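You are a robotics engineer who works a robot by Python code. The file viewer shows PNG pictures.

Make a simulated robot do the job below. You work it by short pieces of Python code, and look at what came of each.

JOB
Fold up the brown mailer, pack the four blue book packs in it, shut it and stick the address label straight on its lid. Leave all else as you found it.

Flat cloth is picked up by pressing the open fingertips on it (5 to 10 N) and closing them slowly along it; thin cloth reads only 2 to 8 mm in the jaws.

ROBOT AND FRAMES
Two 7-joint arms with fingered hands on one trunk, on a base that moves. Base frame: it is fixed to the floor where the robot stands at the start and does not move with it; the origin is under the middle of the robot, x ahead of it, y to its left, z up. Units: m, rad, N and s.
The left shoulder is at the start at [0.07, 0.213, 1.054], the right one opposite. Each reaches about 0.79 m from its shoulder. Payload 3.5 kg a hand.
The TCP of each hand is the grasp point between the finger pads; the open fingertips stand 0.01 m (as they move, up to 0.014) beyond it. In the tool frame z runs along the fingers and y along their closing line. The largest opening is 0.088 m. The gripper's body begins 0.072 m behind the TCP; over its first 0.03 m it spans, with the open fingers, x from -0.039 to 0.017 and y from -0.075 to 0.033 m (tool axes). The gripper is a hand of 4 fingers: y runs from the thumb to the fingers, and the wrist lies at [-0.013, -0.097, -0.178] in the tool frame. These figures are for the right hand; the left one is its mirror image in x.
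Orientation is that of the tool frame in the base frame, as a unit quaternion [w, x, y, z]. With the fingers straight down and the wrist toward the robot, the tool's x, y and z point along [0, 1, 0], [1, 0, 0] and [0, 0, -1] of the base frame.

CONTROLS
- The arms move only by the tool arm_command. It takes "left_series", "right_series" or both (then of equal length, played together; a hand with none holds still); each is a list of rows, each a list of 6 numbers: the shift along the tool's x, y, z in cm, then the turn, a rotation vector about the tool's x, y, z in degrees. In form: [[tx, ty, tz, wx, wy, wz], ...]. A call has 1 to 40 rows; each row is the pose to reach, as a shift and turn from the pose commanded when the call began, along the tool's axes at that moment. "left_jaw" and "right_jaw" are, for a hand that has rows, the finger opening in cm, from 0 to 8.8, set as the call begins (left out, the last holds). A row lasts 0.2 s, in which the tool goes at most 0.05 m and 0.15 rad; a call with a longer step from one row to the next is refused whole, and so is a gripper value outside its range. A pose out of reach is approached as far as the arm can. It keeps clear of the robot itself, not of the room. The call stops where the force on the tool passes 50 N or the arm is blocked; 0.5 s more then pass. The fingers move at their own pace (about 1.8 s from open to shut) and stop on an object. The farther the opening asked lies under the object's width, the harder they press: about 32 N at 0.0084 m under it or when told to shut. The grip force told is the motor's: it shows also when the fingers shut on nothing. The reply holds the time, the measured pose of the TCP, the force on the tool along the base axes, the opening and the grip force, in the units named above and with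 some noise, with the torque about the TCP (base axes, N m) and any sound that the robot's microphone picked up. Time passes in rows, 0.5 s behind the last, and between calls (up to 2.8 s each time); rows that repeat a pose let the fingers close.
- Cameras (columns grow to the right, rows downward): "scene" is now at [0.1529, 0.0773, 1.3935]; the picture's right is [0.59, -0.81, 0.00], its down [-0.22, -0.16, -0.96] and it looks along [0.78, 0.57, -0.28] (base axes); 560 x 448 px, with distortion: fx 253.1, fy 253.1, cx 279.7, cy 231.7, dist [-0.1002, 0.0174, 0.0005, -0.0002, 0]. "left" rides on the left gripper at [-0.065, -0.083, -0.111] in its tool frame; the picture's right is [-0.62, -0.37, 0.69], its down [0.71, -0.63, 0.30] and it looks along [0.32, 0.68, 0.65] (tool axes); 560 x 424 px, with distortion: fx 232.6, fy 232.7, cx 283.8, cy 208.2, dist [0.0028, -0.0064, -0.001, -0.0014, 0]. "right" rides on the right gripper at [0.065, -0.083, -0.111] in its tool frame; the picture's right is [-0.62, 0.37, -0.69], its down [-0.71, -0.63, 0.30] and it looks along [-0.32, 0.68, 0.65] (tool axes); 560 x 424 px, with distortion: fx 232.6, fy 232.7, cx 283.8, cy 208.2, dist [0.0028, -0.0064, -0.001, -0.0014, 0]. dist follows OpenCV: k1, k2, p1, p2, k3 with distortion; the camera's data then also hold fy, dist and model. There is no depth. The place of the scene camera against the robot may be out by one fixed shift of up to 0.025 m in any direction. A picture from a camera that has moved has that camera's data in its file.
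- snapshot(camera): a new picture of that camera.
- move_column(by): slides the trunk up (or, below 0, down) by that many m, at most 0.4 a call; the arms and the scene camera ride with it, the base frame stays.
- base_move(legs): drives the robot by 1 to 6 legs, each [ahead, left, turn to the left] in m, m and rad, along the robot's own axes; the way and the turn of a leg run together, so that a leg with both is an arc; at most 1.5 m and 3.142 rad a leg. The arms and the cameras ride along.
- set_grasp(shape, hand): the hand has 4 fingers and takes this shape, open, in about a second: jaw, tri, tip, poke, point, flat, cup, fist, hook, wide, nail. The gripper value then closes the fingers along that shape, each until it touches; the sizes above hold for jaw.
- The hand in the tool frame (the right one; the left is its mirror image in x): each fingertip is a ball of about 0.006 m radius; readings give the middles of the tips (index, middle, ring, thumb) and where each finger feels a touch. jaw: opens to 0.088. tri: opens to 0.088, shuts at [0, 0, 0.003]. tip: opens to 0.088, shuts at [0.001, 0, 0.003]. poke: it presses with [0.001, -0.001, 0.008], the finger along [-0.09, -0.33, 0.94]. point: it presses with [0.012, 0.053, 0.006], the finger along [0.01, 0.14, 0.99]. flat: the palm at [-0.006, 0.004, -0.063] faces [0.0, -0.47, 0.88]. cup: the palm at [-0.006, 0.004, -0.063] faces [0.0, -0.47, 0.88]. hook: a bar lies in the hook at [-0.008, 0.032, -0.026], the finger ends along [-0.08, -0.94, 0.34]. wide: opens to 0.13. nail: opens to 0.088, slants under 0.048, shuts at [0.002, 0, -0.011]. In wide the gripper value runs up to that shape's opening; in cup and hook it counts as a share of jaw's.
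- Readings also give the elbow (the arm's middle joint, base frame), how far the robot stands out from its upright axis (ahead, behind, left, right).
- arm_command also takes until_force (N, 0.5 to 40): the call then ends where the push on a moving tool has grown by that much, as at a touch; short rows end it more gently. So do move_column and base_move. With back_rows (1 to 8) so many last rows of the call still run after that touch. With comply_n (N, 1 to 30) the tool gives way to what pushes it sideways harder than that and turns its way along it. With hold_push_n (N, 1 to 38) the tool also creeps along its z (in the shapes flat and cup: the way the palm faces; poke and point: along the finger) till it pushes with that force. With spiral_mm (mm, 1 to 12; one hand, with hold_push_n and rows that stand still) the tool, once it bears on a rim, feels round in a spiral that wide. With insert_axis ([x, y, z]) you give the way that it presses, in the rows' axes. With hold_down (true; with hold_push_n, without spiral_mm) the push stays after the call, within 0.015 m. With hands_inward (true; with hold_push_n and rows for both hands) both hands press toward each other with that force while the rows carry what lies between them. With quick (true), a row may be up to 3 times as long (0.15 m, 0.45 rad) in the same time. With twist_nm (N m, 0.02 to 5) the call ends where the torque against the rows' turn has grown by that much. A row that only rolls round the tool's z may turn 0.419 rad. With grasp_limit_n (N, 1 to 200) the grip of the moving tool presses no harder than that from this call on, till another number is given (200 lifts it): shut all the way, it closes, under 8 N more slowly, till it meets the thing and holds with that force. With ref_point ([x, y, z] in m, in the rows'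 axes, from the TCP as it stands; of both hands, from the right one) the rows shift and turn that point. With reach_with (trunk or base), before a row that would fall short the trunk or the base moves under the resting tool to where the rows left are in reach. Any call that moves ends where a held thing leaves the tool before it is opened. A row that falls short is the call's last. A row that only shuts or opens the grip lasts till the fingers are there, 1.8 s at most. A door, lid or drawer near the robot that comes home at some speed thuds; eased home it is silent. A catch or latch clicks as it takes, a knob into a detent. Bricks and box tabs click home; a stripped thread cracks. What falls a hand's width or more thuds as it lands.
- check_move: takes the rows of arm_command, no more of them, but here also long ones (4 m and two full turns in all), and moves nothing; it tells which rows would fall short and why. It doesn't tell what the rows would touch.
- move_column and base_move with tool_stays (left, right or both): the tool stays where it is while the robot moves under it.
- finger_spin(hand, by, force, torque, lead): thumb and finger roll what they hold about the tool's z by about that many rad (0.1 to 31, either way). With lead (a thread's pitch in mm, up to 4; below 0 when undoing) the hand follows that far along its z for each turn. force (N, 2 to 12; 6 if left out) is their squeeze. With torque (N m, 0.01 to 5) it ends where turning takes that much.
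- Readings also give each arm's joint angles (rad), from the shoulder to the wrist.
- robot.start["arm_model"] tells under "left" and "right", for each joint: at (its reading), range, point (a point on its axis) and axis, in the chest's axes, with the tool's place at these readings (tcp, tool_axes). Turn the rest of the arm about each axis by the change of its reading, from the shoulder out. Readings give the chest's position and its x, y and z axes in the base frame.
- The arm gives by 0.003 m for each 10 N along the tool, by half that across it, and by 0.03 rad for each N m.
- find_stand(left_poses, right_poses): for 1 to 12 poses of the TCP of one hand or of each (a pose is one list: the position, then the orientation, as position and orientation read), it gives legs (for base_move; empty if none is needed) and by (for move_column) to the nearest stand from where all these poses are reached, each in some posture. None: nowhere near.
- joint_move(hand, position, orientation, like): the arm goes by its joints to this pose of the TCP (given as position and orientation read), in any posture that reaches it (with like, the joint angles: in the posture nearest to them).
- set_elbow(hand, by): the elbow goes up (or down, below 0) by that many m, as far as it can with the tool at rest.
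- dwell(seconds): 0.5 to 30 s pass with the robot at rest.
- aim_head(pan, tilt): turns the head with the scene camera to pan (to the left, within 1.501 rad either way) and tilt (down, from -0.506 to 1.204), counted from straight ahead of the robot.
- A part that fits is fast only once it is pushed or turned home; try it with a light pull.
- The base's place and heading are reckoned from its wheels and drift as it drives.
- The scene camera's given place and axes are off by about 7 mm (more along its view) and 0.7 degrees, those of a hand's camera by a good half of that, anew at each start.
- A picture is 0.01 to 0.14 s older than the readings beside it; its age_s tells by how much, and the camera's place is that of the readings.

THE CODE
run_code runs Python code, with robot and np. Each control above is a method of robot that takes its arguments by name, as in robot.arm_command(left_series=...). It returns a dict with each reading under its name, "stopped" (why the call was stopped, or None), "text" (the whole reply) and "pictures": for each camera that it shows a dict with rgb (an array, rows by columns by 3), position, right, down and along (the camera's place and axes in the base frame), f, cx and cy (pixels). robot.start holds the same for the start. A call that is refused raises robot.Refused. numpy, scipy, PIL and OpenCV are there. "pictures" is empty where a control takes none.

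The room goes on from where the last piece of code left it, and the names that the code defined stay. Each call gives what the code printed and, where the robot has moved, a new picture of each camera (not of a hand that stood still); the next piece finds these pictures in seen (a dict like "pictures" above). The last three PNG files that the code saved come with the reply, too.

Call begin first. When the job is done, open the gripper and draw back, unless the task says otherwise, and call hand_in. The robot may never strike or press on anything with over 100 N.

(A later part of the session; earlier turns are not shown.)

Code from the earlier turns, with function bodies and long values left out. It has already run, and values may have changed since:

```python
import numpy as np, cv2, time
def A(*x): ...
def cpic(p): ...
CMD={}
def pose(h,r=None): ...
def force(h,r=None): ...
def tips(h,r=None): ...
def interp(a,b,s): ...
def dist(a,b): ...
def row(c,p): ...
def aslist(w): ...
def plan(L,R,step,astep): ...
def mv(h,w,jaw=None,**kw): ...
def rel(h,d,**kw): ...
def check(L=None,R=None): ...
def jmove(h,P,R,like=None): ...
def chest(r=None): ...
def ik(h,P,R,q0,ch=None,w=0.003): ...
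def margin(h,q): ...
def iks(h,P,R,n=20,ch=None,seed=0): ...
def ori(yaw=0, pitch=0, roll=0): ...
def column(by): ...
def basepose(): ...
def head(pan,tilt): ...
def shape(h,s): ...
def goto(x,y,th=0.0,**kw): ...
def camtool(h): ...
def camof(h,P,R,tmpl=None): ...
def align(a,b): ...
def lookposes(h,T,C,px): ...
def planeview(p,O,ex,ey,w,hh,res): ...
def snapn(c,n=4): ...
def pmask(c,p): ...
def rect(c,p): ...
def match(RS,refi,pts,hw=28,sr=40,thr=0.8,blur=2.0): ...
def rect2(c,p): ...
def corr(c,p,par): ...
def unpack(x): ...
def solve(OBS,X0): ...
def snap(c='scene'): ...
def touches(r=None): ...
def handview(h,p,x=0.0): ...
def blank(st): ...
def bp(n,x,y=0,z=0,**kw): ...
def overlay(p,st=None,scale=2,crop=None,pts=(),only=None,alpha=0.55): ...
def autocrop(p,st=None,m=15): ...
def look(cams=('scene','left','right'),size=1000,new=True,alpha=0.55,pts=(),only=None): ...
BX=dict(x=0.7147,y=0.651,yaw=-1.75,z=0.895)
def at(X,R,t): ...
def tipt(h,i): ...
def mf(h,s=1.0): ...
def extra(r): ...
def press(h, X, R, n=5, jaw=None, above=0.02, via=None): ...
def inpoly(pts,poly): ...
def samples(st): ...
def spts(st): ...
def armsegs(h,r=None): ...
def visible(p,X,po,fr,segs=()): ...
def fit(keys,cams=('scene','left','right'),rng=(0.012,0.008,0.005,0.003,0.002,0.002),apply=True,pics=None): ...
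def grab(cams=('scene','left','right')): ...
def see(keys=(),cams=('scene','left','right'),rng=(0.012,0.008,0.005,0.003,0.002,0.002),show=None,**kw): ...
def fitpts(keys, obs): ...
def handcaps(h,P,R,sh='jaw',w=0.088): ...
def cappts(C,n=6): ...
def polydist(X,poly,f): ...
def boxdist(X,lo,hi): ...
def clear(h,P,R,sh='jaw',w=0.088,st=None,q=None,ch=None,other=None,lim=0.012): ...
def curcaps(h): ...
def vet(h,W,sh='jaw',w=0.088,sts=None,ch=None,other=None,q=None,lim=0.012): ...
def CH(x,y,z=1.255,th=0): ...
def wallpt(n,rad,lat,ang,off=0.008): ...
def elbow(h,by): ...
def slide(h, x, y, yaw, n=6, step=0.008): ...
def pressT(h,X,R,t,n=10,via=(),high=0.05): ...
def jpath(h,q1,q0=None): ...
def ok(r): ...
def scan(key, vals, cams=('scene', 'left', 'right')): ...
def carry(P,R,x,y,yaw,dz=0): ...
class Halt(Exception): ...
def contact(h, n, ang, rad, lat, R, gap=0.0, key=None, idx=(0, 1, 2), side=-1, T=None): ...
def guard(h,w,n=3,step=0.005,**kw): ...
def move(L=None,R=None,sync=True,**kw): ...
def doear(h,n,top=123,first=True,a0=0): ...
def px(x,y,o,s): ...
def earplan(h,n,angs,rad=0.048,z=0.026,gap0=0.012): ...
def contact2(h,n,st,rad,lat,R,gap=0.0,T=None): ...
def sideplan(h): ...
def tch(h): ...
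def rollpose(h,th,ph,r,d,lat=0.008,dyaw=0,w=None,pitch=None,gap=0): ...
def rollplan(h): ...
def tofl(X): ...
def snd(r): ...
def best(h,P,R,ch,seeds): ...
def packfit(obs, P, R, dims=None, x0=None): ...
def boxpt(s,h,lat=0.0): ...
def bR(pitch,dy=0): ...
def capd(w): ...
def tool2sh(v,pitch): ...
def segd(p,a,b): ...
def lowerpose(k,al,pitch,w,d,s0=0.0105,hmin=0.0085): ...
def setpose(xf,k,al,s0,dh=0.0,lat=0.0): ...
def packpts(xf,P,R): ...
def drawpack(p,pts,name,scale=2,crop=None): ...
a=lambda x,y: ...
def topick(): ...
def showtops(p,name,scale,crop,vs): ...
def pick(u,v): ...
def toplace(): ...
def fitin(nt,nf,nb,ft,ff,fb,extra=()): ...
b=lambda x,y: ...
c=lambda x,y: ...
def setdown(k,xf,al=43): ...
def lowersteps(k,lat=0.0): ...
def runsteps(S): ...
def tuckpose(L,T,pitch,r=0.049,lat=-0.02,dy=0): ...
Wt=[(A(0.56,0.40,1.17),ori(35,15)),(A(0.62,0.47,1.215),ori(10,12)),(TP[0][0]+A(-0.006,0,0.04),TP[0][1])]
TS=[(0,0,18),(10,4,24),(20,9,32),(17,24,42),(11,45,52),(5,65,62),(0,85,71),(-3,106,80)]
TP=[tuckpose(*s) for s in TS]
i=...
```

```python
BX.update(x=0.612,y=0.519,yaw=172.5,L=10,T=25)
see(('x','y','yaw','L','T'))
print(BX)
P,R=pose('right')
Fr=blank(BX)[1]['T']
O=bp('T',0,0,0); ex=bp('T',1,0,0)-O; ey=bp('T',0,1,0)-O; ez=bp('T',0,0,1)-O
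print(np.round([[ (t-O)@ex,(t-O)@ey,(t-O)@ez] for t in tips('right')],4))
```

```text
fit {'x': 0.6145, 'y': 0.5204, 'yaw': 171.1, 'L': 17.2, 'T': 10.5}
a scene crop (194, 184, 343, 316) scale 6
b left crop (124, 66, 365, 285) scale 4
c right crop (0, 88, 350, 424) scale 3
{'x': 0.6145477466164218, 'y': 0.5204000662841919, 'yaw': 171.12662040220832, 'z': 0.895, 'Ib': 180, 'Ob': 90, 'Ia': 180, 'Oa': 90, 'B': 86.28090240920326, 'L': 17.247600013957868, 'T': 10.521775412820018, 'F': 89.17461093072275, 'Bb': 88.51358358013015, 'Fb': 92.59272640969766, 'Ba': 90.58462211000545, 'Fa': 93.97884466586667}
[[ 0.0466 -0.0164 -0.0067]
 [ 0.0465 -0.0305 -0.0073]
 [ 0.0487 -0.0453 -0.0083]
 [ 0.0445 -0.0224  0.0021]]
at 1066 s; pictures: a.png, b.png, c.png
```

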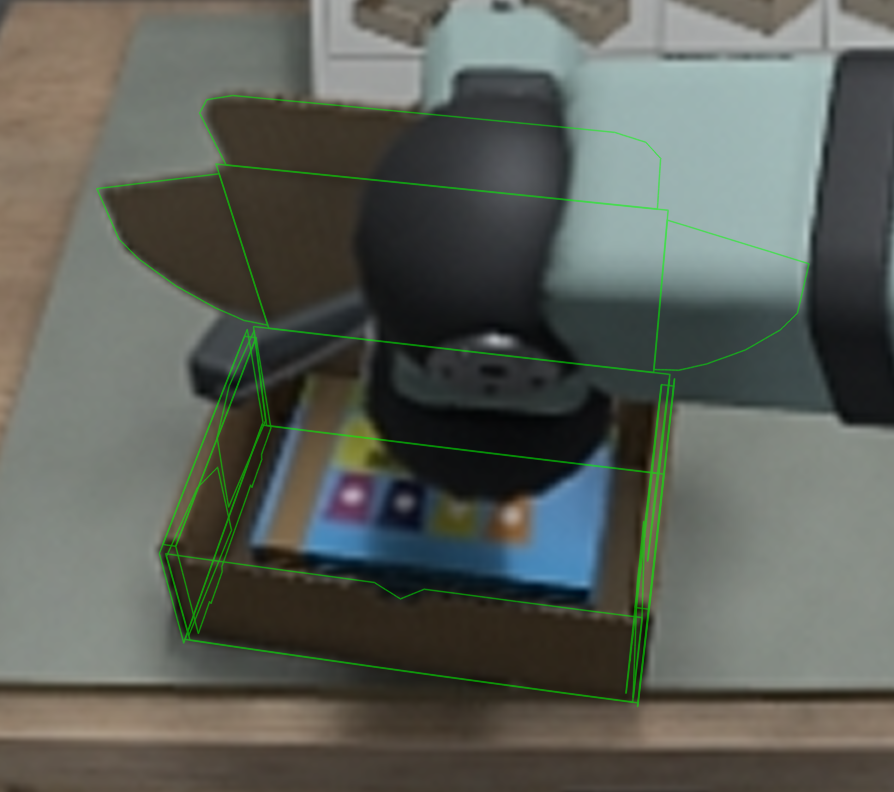

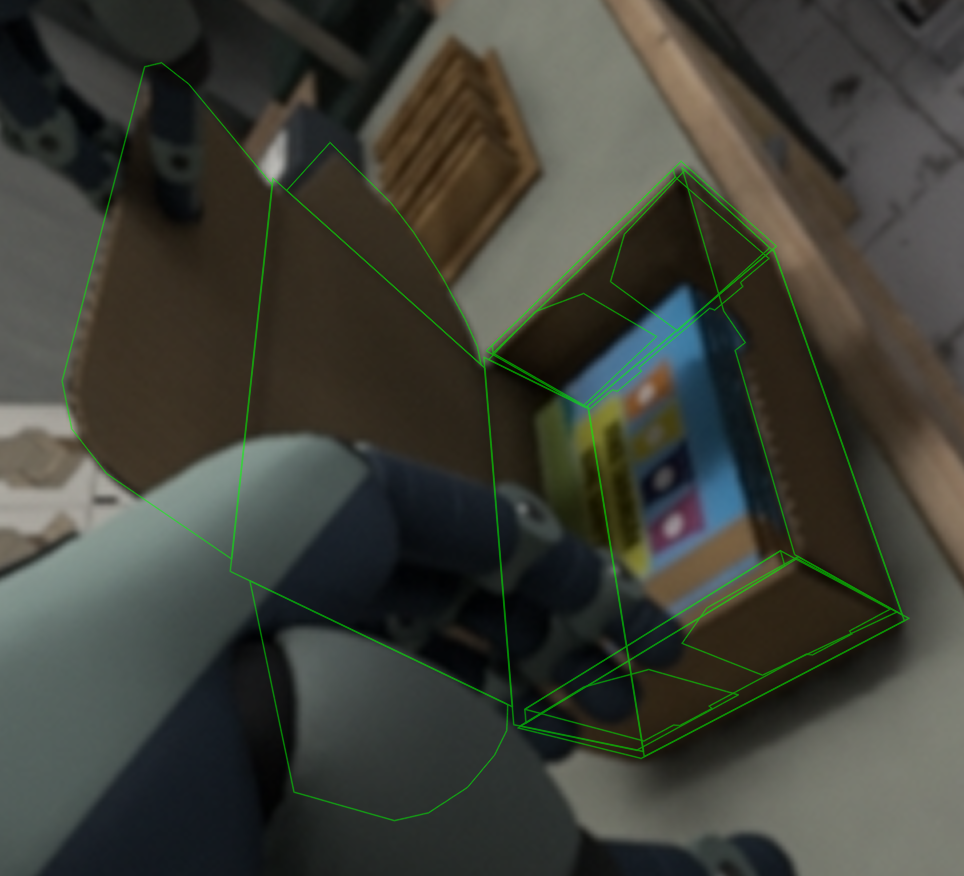

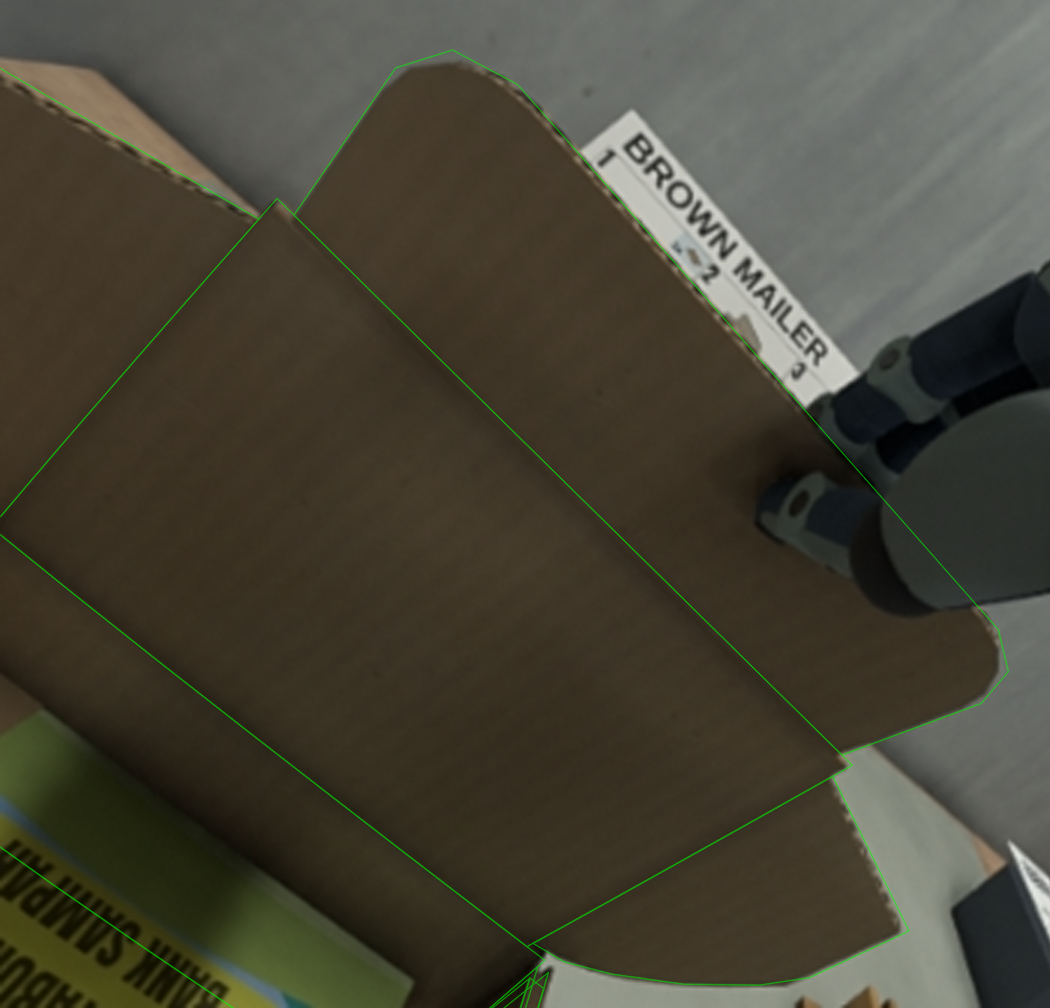

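```python
def tuckpose(L,T,pitch,r=0.0455,lat=-0.0225,dy=6):
    X=bp('T',r,lat,-0.002,L=L,T=T); R=bR(pitch,dy)
    return at(X,R,A(0,-0.0015,0.003))
print(np.round(tuckpose(17.2,10.5,42)[0]-pose('right')[0],4))
TS=[(16,22,44),(13,35,48),(10,50,54),(5,67,62),(0,86,71),(-3,106,80)]
TP=[tuckpose(*s) for s in TS]
for i in (0,1,2):
    r=mv('right',TP[i],step=0.003,astep=0.03,hold=1,sync=False)
    if np.linalg.norm(force('right'))>16: break
print(mf('right',0.5))
BX['L'],BX['T']=TS[i][:2]
see(('x','y','yaw','L','T'))
```

```text
[-0.0003  0.0003  0.0004]
R [0.6301 0.4956 1.142 ] F [-1.1 -0.5  5.1] w 0.0 gf 22.1 err [0.1 0.5 1.3] 0.3deg q [1.88 0.09 1.27 1.61 1.29 1.11 0.01]
   {'right_touch': [[0.006, 0.0008, 0.0034], [-0.0063, -0.0004, 0.0021], [-0.0221, -0.0005, -0.0027], [0.0004, -0.0031, 0.0032]]}
R [0.6305 0.4962 1.1413] F [-2.8 -0.1  9.2] w 0.0 gf 21.2 err [0.1 1.2 4.1] 0.2deg q [1.86 0.07 1.24 1.61 1.3  1.21 0.05]
   {'right_touch': [[0.005, 0.0007, 0.0013], [-0.0112, 0.0005, 0.0024], [-0.022, 0.0004, -0.0016], [0.0002, -0.0036, 0.0035]]}
R [0.6318 0.4952 1.1371] F [-3.5  1.7 13. ] w 0.0 gf 22.4 err [1.1 0.3 6.2] 0.6deg q [1.78 0.07 1.26 1.59 1.34 1.4  0.05]
   {'right_touch': [[0.0064, 0.0015, 0.0031], [-0.0113, 0.0, 0.0019], [-0.0226, 0.0, -0.0015], [0.0, -0.0014, 0.003]]}
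[-3.4052  1.4295 12.66  ]
fit {'x': 0.6162, 'y': 0.5199, 'yaw': 171.1, 'L': 15.8, 'T': 25.8}
a scene crop (194, 187, 343, 314) scale 6
b left crop (134, 67, 364, 288) scale 4
c right crop (0, 91, 353, 424) scale 3
at 1070 s; pictures: scene, right, a.png, b.png, c.png
```

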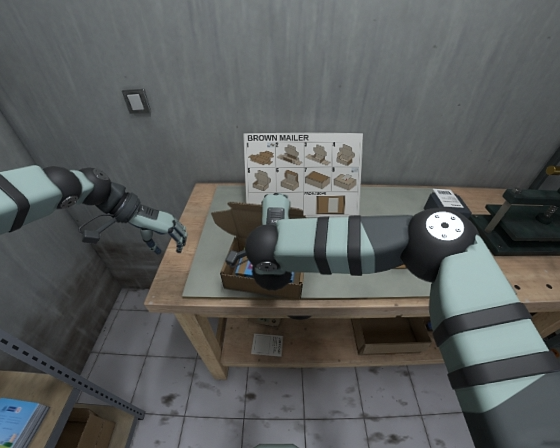

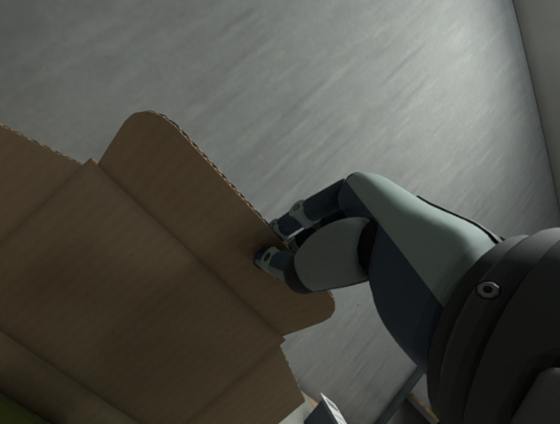

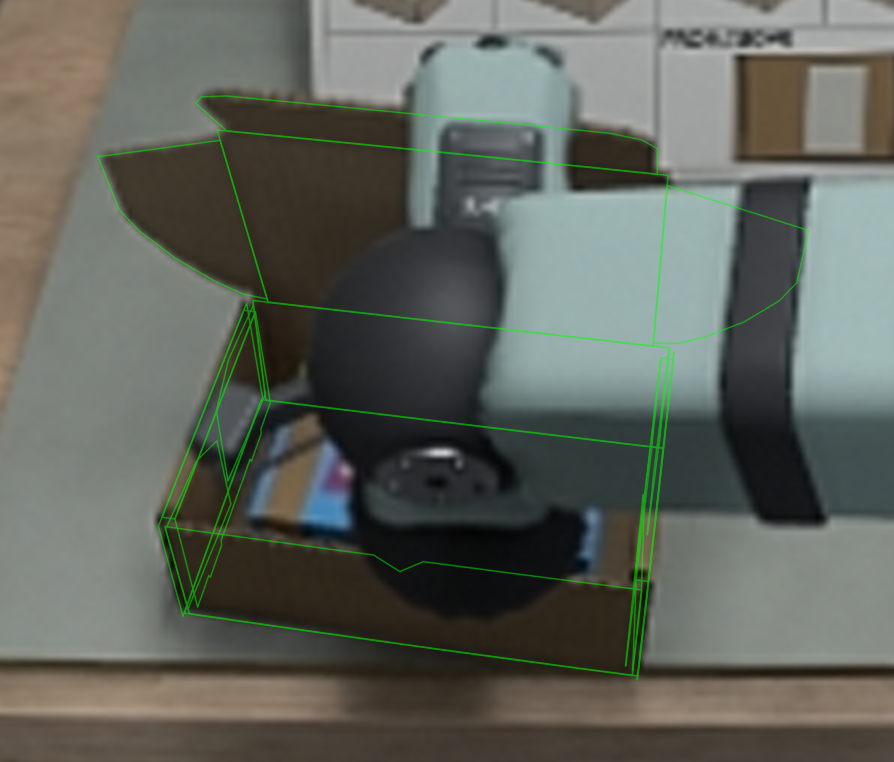

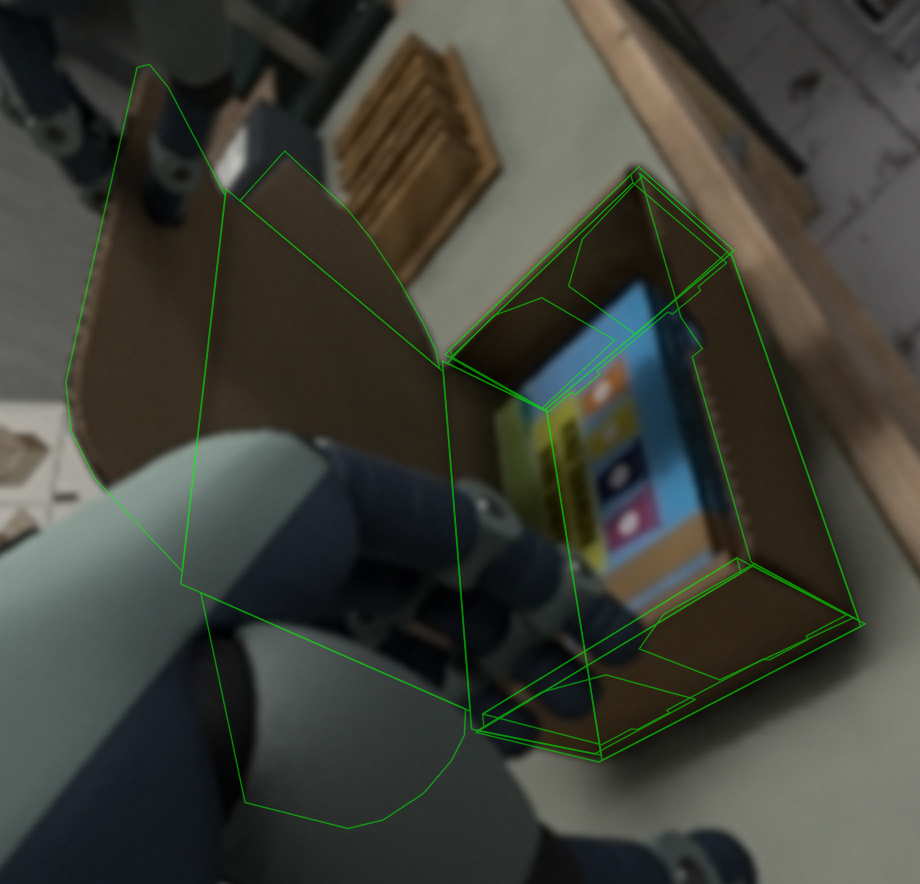

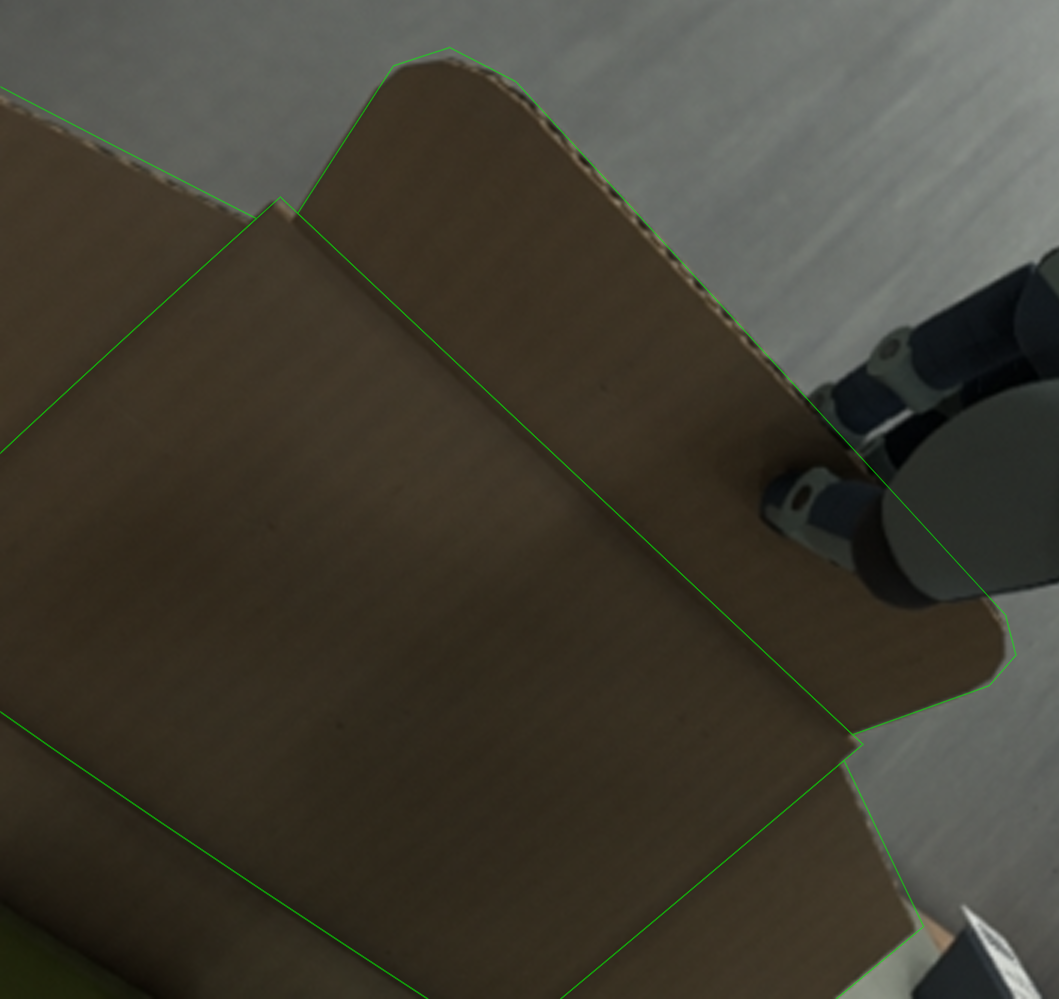

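```python
TS=[(8,59,57),(5,67,61),(2,77,66),(0,87,71)]
TP=[tuckpose(*s) for s in TS]
for i in range(4):
    r=mv('right',TP[i],step=0.003,astep=0.03,hold=1,sync=False,grasp_limit_n=28)
    if np.linalg.norm(force('right'))>19: break
print(mf('right',0.5))
BX['L'],BX['T']=TS[i][0]+2,TS[i][1]-6
see(('x','y','yaw','L','T'))
```

```text
R [0.6339 0.4949 1.1301] F [-2.8  1.5  8.8] w 0.0 gf 28.3 err [-0.   0.7  3.5] 0.3deg q [ 1.75  0.07  1.21  1.59  1.22  1.47 -0.01]
   {'right_touch': [[0.0055, 0.0011, 0.003], [-0.0089, -0.0011, 0.0032], [-0.0223, -0.0012, -0.0015], [-0.0004, -0.0024, 0.0018]]}
R [0.6388 0.4941 1.1254] F [-2.2  0.5  7. ] w 0.0 gf 27.6 err [-0.2  0.7  2.1] 0.5deg q [1.75 0.04 1.13 1.55 1.16 1.53 0.02]
   {'right_touch': [[0.0046, -0.0007, 0.0032], [-0.0088, -0.0005, 0.0026], [-0.0223, -0.0007, -0.0008], [-0.0001, -0.0028, 0.0023]]}
R [0.6435 0.4934 1.1195] F [-1.3  2.9  6.1] w 0.0 gf 27.7 err [-0.4  0.8  1.6] 0.4deg q [1.74 0.   1.03 1.51 1.1  1.61 0.05]
   {'right_touch': [[0.0054, -0.0003, 0.0037], [-0.0092, -0.0012, 0.0029], [-0.0218, -0.0006, -0.0006], [-0.0006, -0.0032, 0.0017]]}
R [0.6469 0.492  1.113 ] F [-0.8  2.1  5.8] w 0.0 gf 28.0 err [ 0.  -0.1  1.7] 0.4deg q [ 1.7  -0.04  0.96  1.44  1.05  1.69  0.08]
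   {'right_touch': [[0.0059, -0.0002, 0.0026], [-0.0096, -0.0007, 0.0036], [-0.0225, -0.0012, 0.0002], [-0.0007, -0.0042, 0.0016]]}
[-1.3758  1.4948  5.6   ]
fit {'x': 0.6174, 'y': 0.5214, 'yaw': 171.0, 'L': -0.4, 'T': 83.2}
a scene crop (198, 185, 342, 315) scale 6
b left crop (149, 89, 366, 293) scale 4
c right crop (0, 82, 348, 424) scale 3
at 1074 s; pictures: scene, right, a.png, b.png, c.png
```

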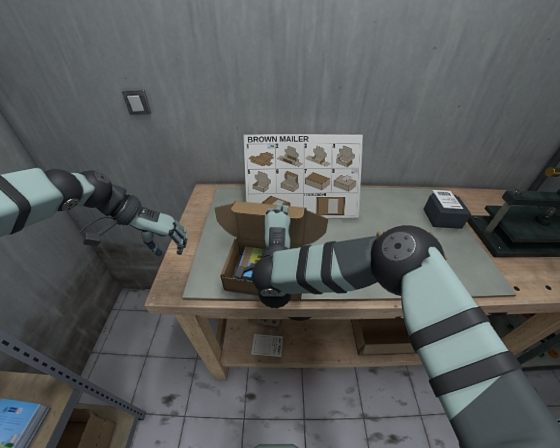

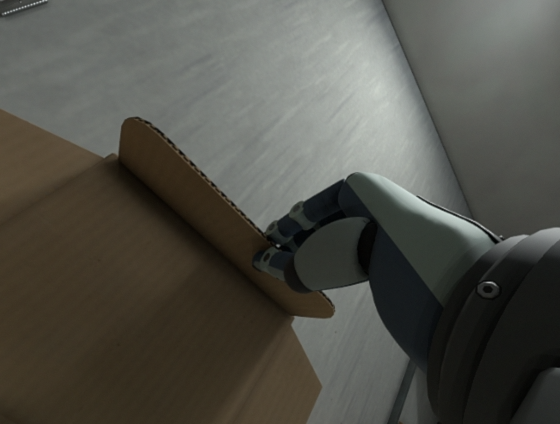

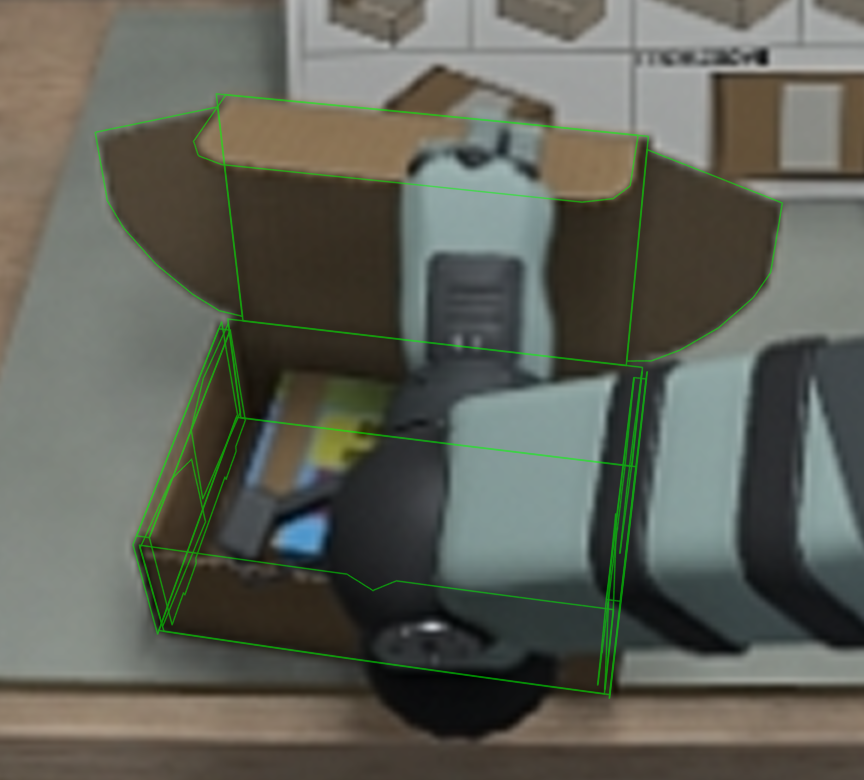

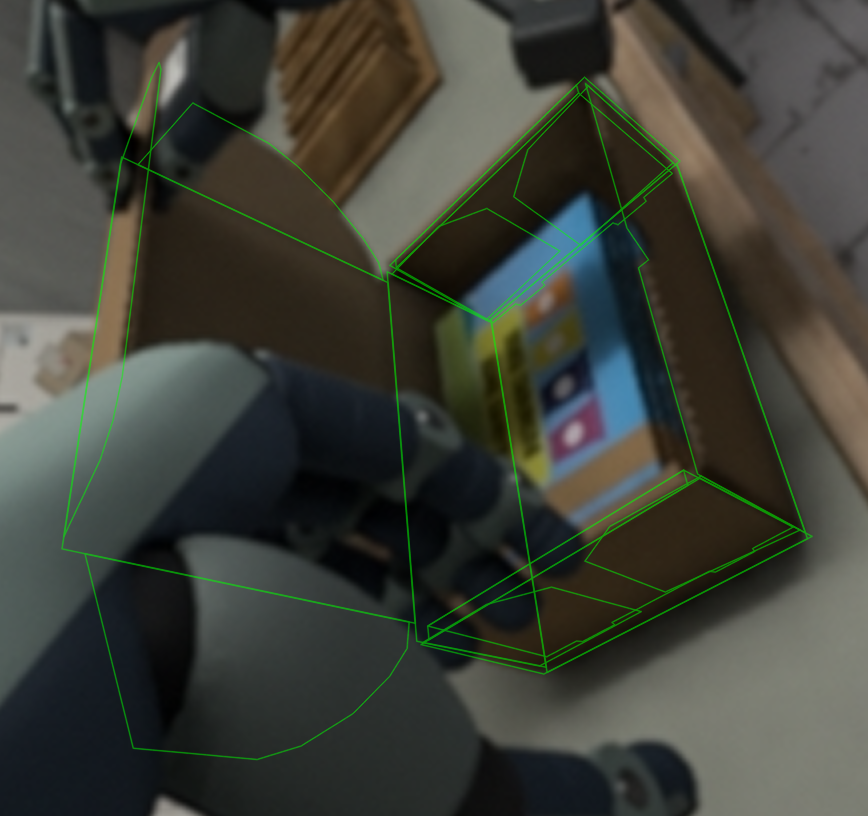

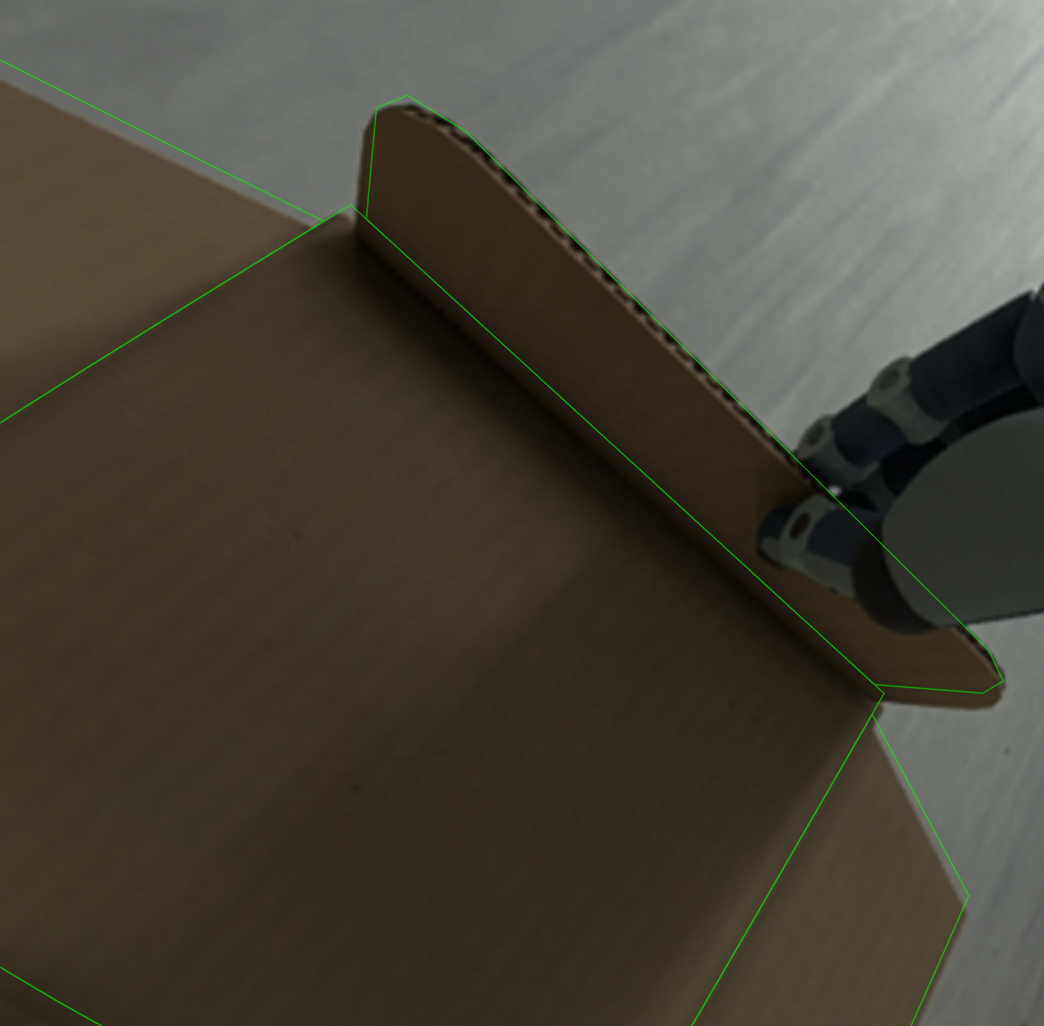

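```python
TS=[(-2,98,76),(-3,108,80)]
TP=[tuckpose(*s) for s in TS]
vet('right',TP,'jaw',w=0.002,sts=[{'L':s[0],'T':s[1]} for s in TS],lim=0.02)
for p in TP:
    r=mv('right',p,step=0.003,astep=0.03,hold=1,sync=False)
print(mf('right',0.5))
BX['L'],BX['T']=-3,104
see(('L','T'))
for s in ((-1,90,73),(0,78,66),(0,70,62)):
    r=mv('right',tuckpose(*s),step=0.004,astep=0.04,hold=1,sync=False,quiet=True); print(s,mf('right',0.5))
```

```text
0 [0.652 0.493 1.104] ok [ 1.7 -0.1  0.9  1.3  1.   1.7  0.1] m0.28 {'thT|T': -4, 'th1|T': 0, 'midT|T': 3, 'idxT|T': 3, 'rngT|T': 4, 'idx1|T': 12}
1 [0.655 0.492 1.096] ok [ 1.6 -0.2  0.8  1.3  1.   1.8  0.1] m0.24 {'thT|T': -4, 'th1|T': -1, 'midT|T': 3, 'idxT|T': 3, 'rngT|T': 4, 'idx1|T': 13}
R [0.6518 0.4921 1.1049] F [-0.9  0.3  5.5] w 0.0 gf 28.0 err [-0.1 -0.7  1.4] 0.4deg q [ 1.67 -0.1   0.88  1.35  1.    1.74  0.11]
   {'right_touch': [[0.0053, -0.0012, 0.0029], [-0.0092, -0.0009, 0.0029], [-0.0233, -0.0015, 0.0], [0.0004, -0.0042, 0.0012]]}
R [0.6547 0.4918 1.0955] F [-1.5  1.3  6. ] w 0.0 gf 27.5 err [ 0.1 -0.5 -0.5] 0.8deg q [ 1.62 -0.14  0.81  1.26  0.96  1.79  0.12]
   {'right_touch': [[0.0051, -0.0009, 0.0028], [-0.0104, -0.0015, 0.0068], [-0.0235, -0.0023, 0.0004], [-0.0002, -0.005, 0.0022]]}
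[-0.6896  1.0739  5.64  ]
fit {'L': -4.1, 'T': 102.5}
a scene crop (199, 183, 342, 315) scale 6
b left crop (146, 92, 366, 294) scale 4
c right crop (0, 72, 346, 424) scale 3
(-1, 90, 73) [-0.7784 -0.1765  2.28  ]
(0, 78, 66) [-0.2984 -0.4013  1.11  ]
(0, 70, 62) [-0.0674 -0.6862  0.52  ]
at 1082 s; pictures: scene, right, a.png, b.png, c.png
```

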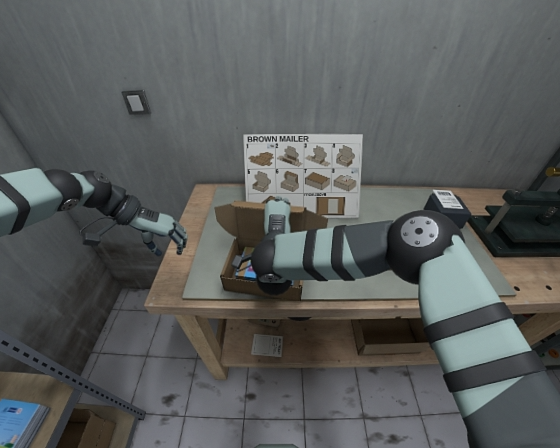

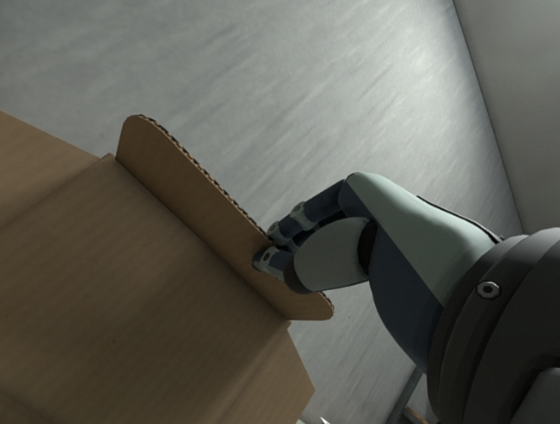

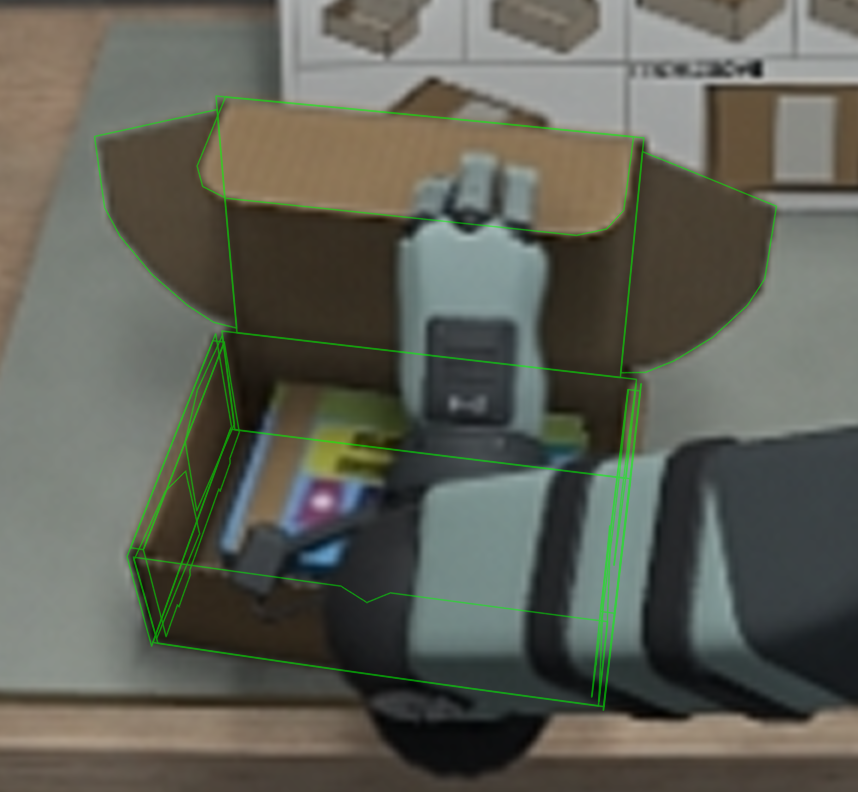

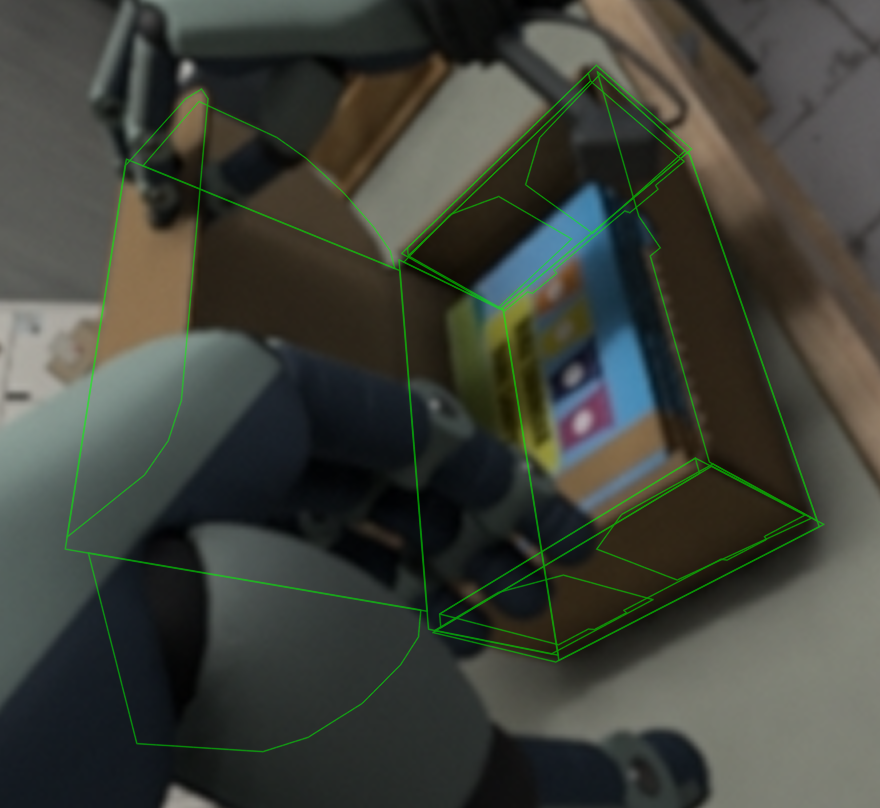

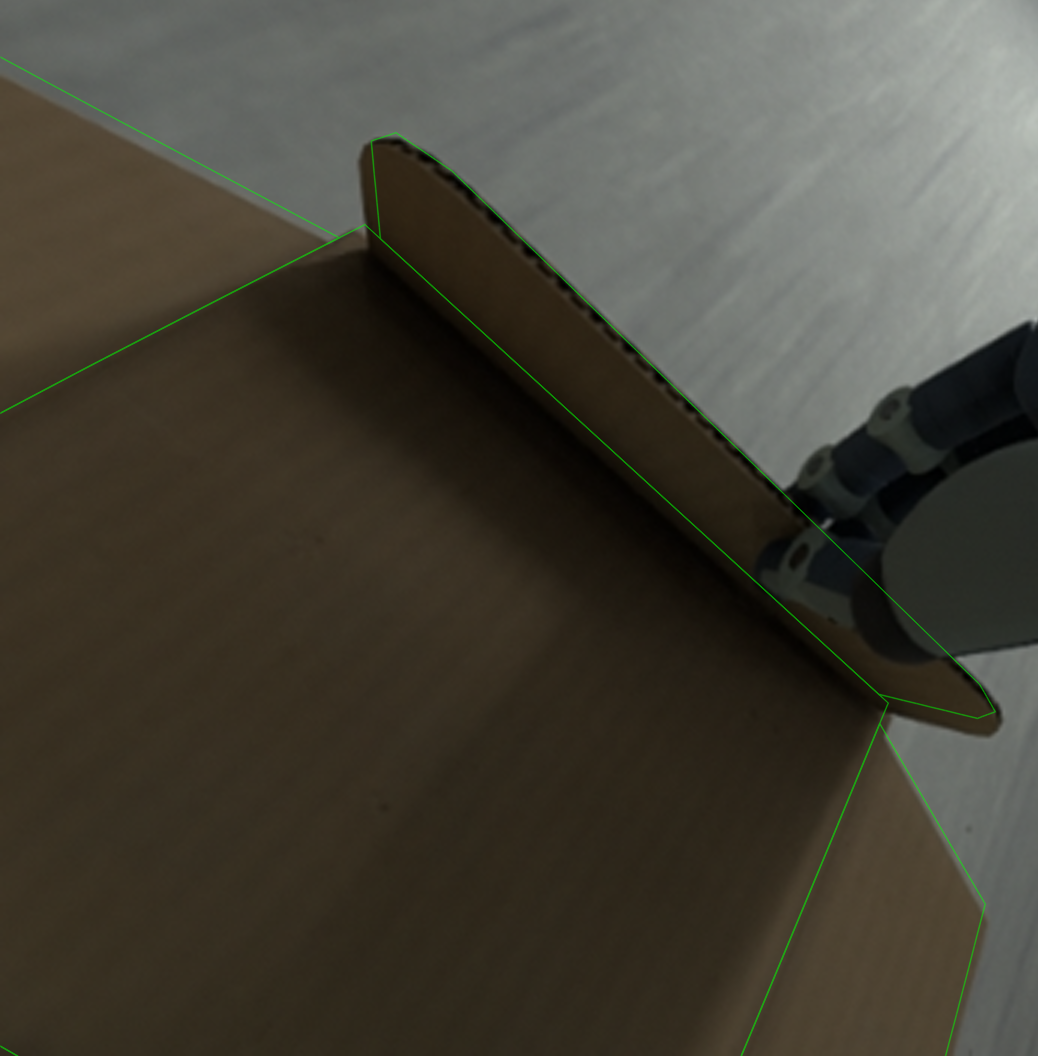

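```python
P,R=CMD['right']
r=mv('right',(P,R),jaw=2.6,hold=2,quiet=True)
r=mv('right',(P-0.06*R[:,2],R),step=0.015,hold=1,quiet=True)
BX['L'],BX['T']=0,66
see(('x','y','yaw','L','T'))
Rq=ori(0,35); tp=A(-0.009,0.006,0.003)
X0=bp('F',0.035,0,0); X0=bp('floor',0.0697,0.022); X0=A(X0[0],X0[1],0.93); print(X0)
Wq=[(A(0.53,0.49,1.05),ori(0,45)),at(X0+A(-0.03,0,0.03),Rq,tp),at(X0+A(-0.014,0,0),Rq,tp),at(X0+A(0.028,0,0),Rq,tp)]
vet('right',Wq,'jaw',w=0.002,lim=0.015)
```

```text
fit {'x': 0.6161, 'y': 0.5218, 'yaw': 170.9, 'L': -0.6, 'T': 69.2}
a scene crop (197, 184, 342, 316) scale 6
b left crop (146, 84, 366, 293) scale 4
c right crop (0, 130, 288, 424) scale 3
[0.5438 0.5111 0.93  ]
0 [0.53 0.49 1.05] ok [ 1.2  0.3  1.7  2.   1.1  1.8 -0.6] m0.23 {}
1 [0.507 0.52  0.959] ok [ 1.2  0.2  1.5  1.8  1.   1.7 -0.5] m0.30 {}
2 [0.523 0.52  0.929] ok [ 1.3  0.1  1.3  1.7  1.   1.6 -0.4] m0.42 {'mid0|F': 2, 'midT|F': 3, 'rng0|F': 6, 'rngT|F': 6, 'idx1|F': 7, 'idxT|F': 8}
3 [0.565 0.52  0.929] ok [ 1.4  0.1  1.1  1.6  0.8  1.4 -0.3] m0.46 {'th1|F': -6, 'thT|F': -6, 'idx0|F': 11, 'th0|F': 12, 'idx1|F': 14}
at 1086 s; pictures: scene, right, a.png, b.png, c.png
```

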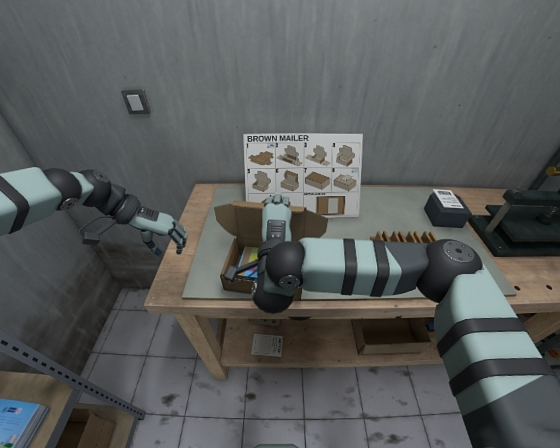

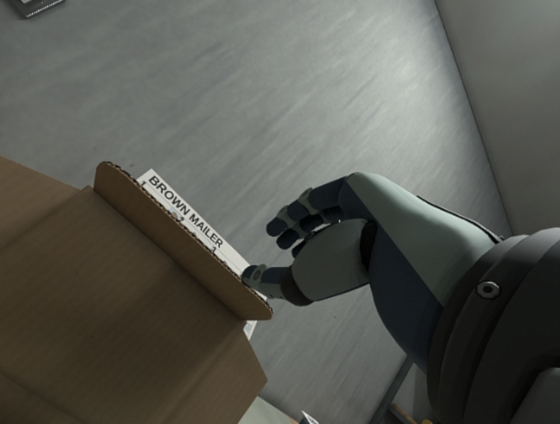

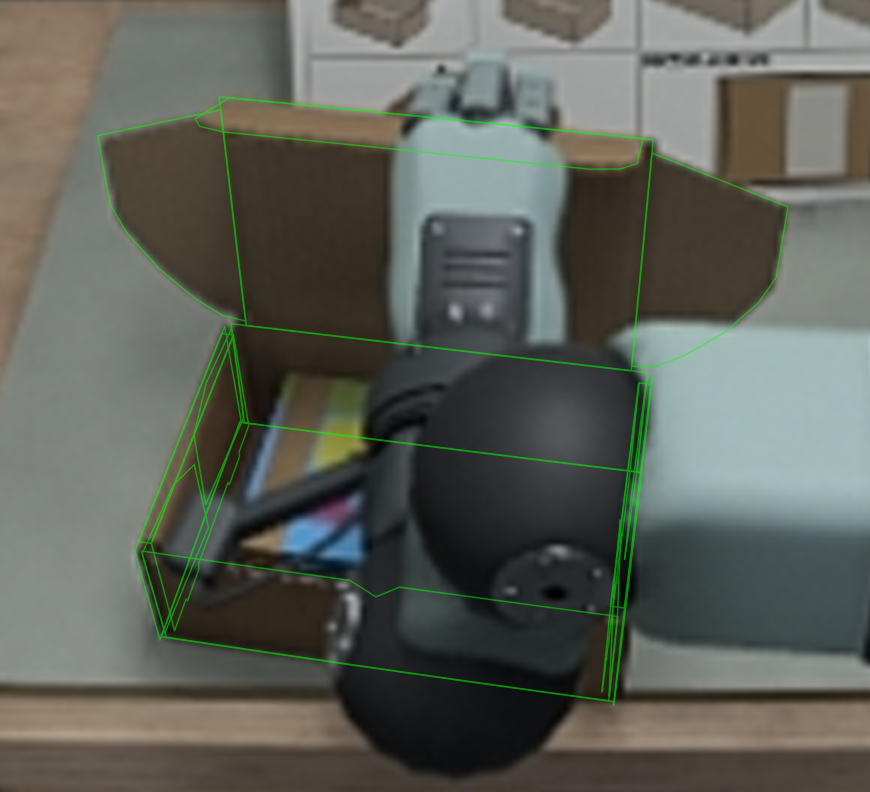

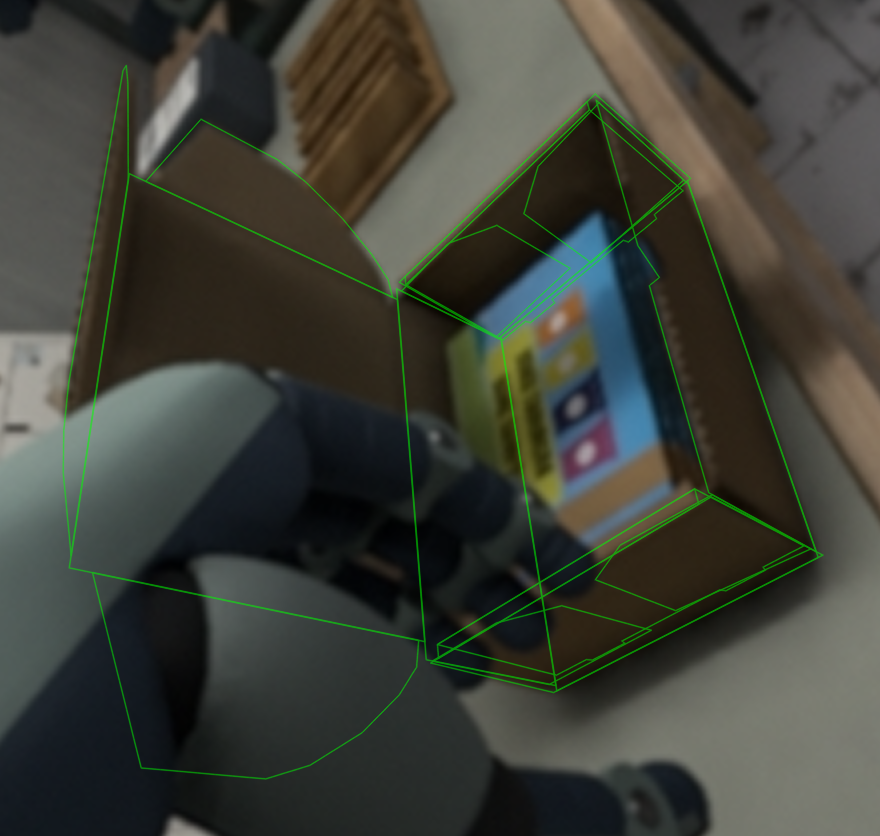

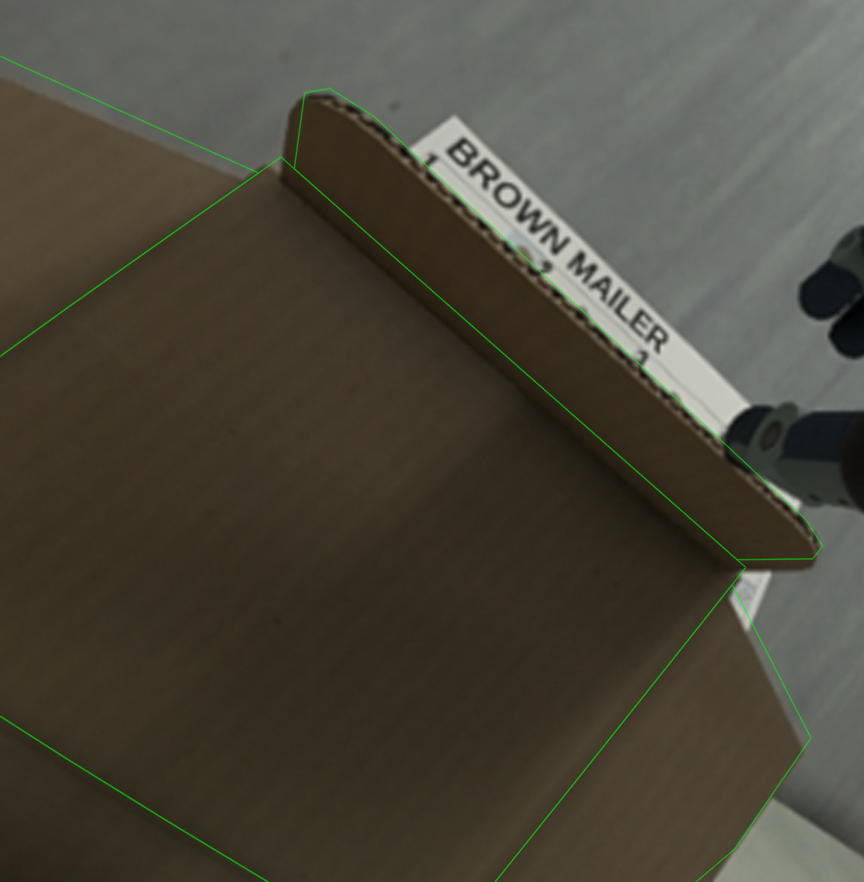

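```python
Wq=[(A(0.53,0.49,1.05),ori(0,45)),at(X0+A(-0.04,-0.005,0.03),Rq,tp),at(X0+A(-0.024,-0.005,0),Rq,tp),at(X0+A(0.016,-0.005,0),Rq,tp)]
r=mv('right',Wq[:3],jaw=0.4,step=0.02,astep=0.1,hold=1)
r=mv('right',Wq[3],step=0.004,hold=1)
r=mv('right',Wq[2],step=0.01,hold=1,quiet=True)
BX.update(x=0.64,y=0.518,yaw=177)
see(('x','y','yaw'))
```

```text
R [0.5107 0.5154 0.9296] F [-1.   0.  -0.9] w 0.0043 gf 0.1 err [-2.5  0.4  0.6] 0.2deg q [ 1.24  0.16  1.34  1.76  0.98  1.64 -0.36]
R [0.554  0.5158 0.9295] F [0.  0.1 0.1] w 0.0046 gf 0.1 err [0.8 0.7 0.5] 0.2deg q [ 1.42  0.07  1.15  1.61  0.93  1.43 -0.22]
   {'right_touch': [None, [-0.0101, 0.0268, -0.0028], None, None]}
fit {'x': 0.6488, 'y': 0.519, 'yaw': 174.8}
a scene crop (198, 179, 340, 304) scale 6
b left crop (135, 103, 351, 303) scale 4
c right crop (129, 1, 438, 320) scale 3
at 1093 s; pictures: scene, right, a.png, b.png, c.png
```

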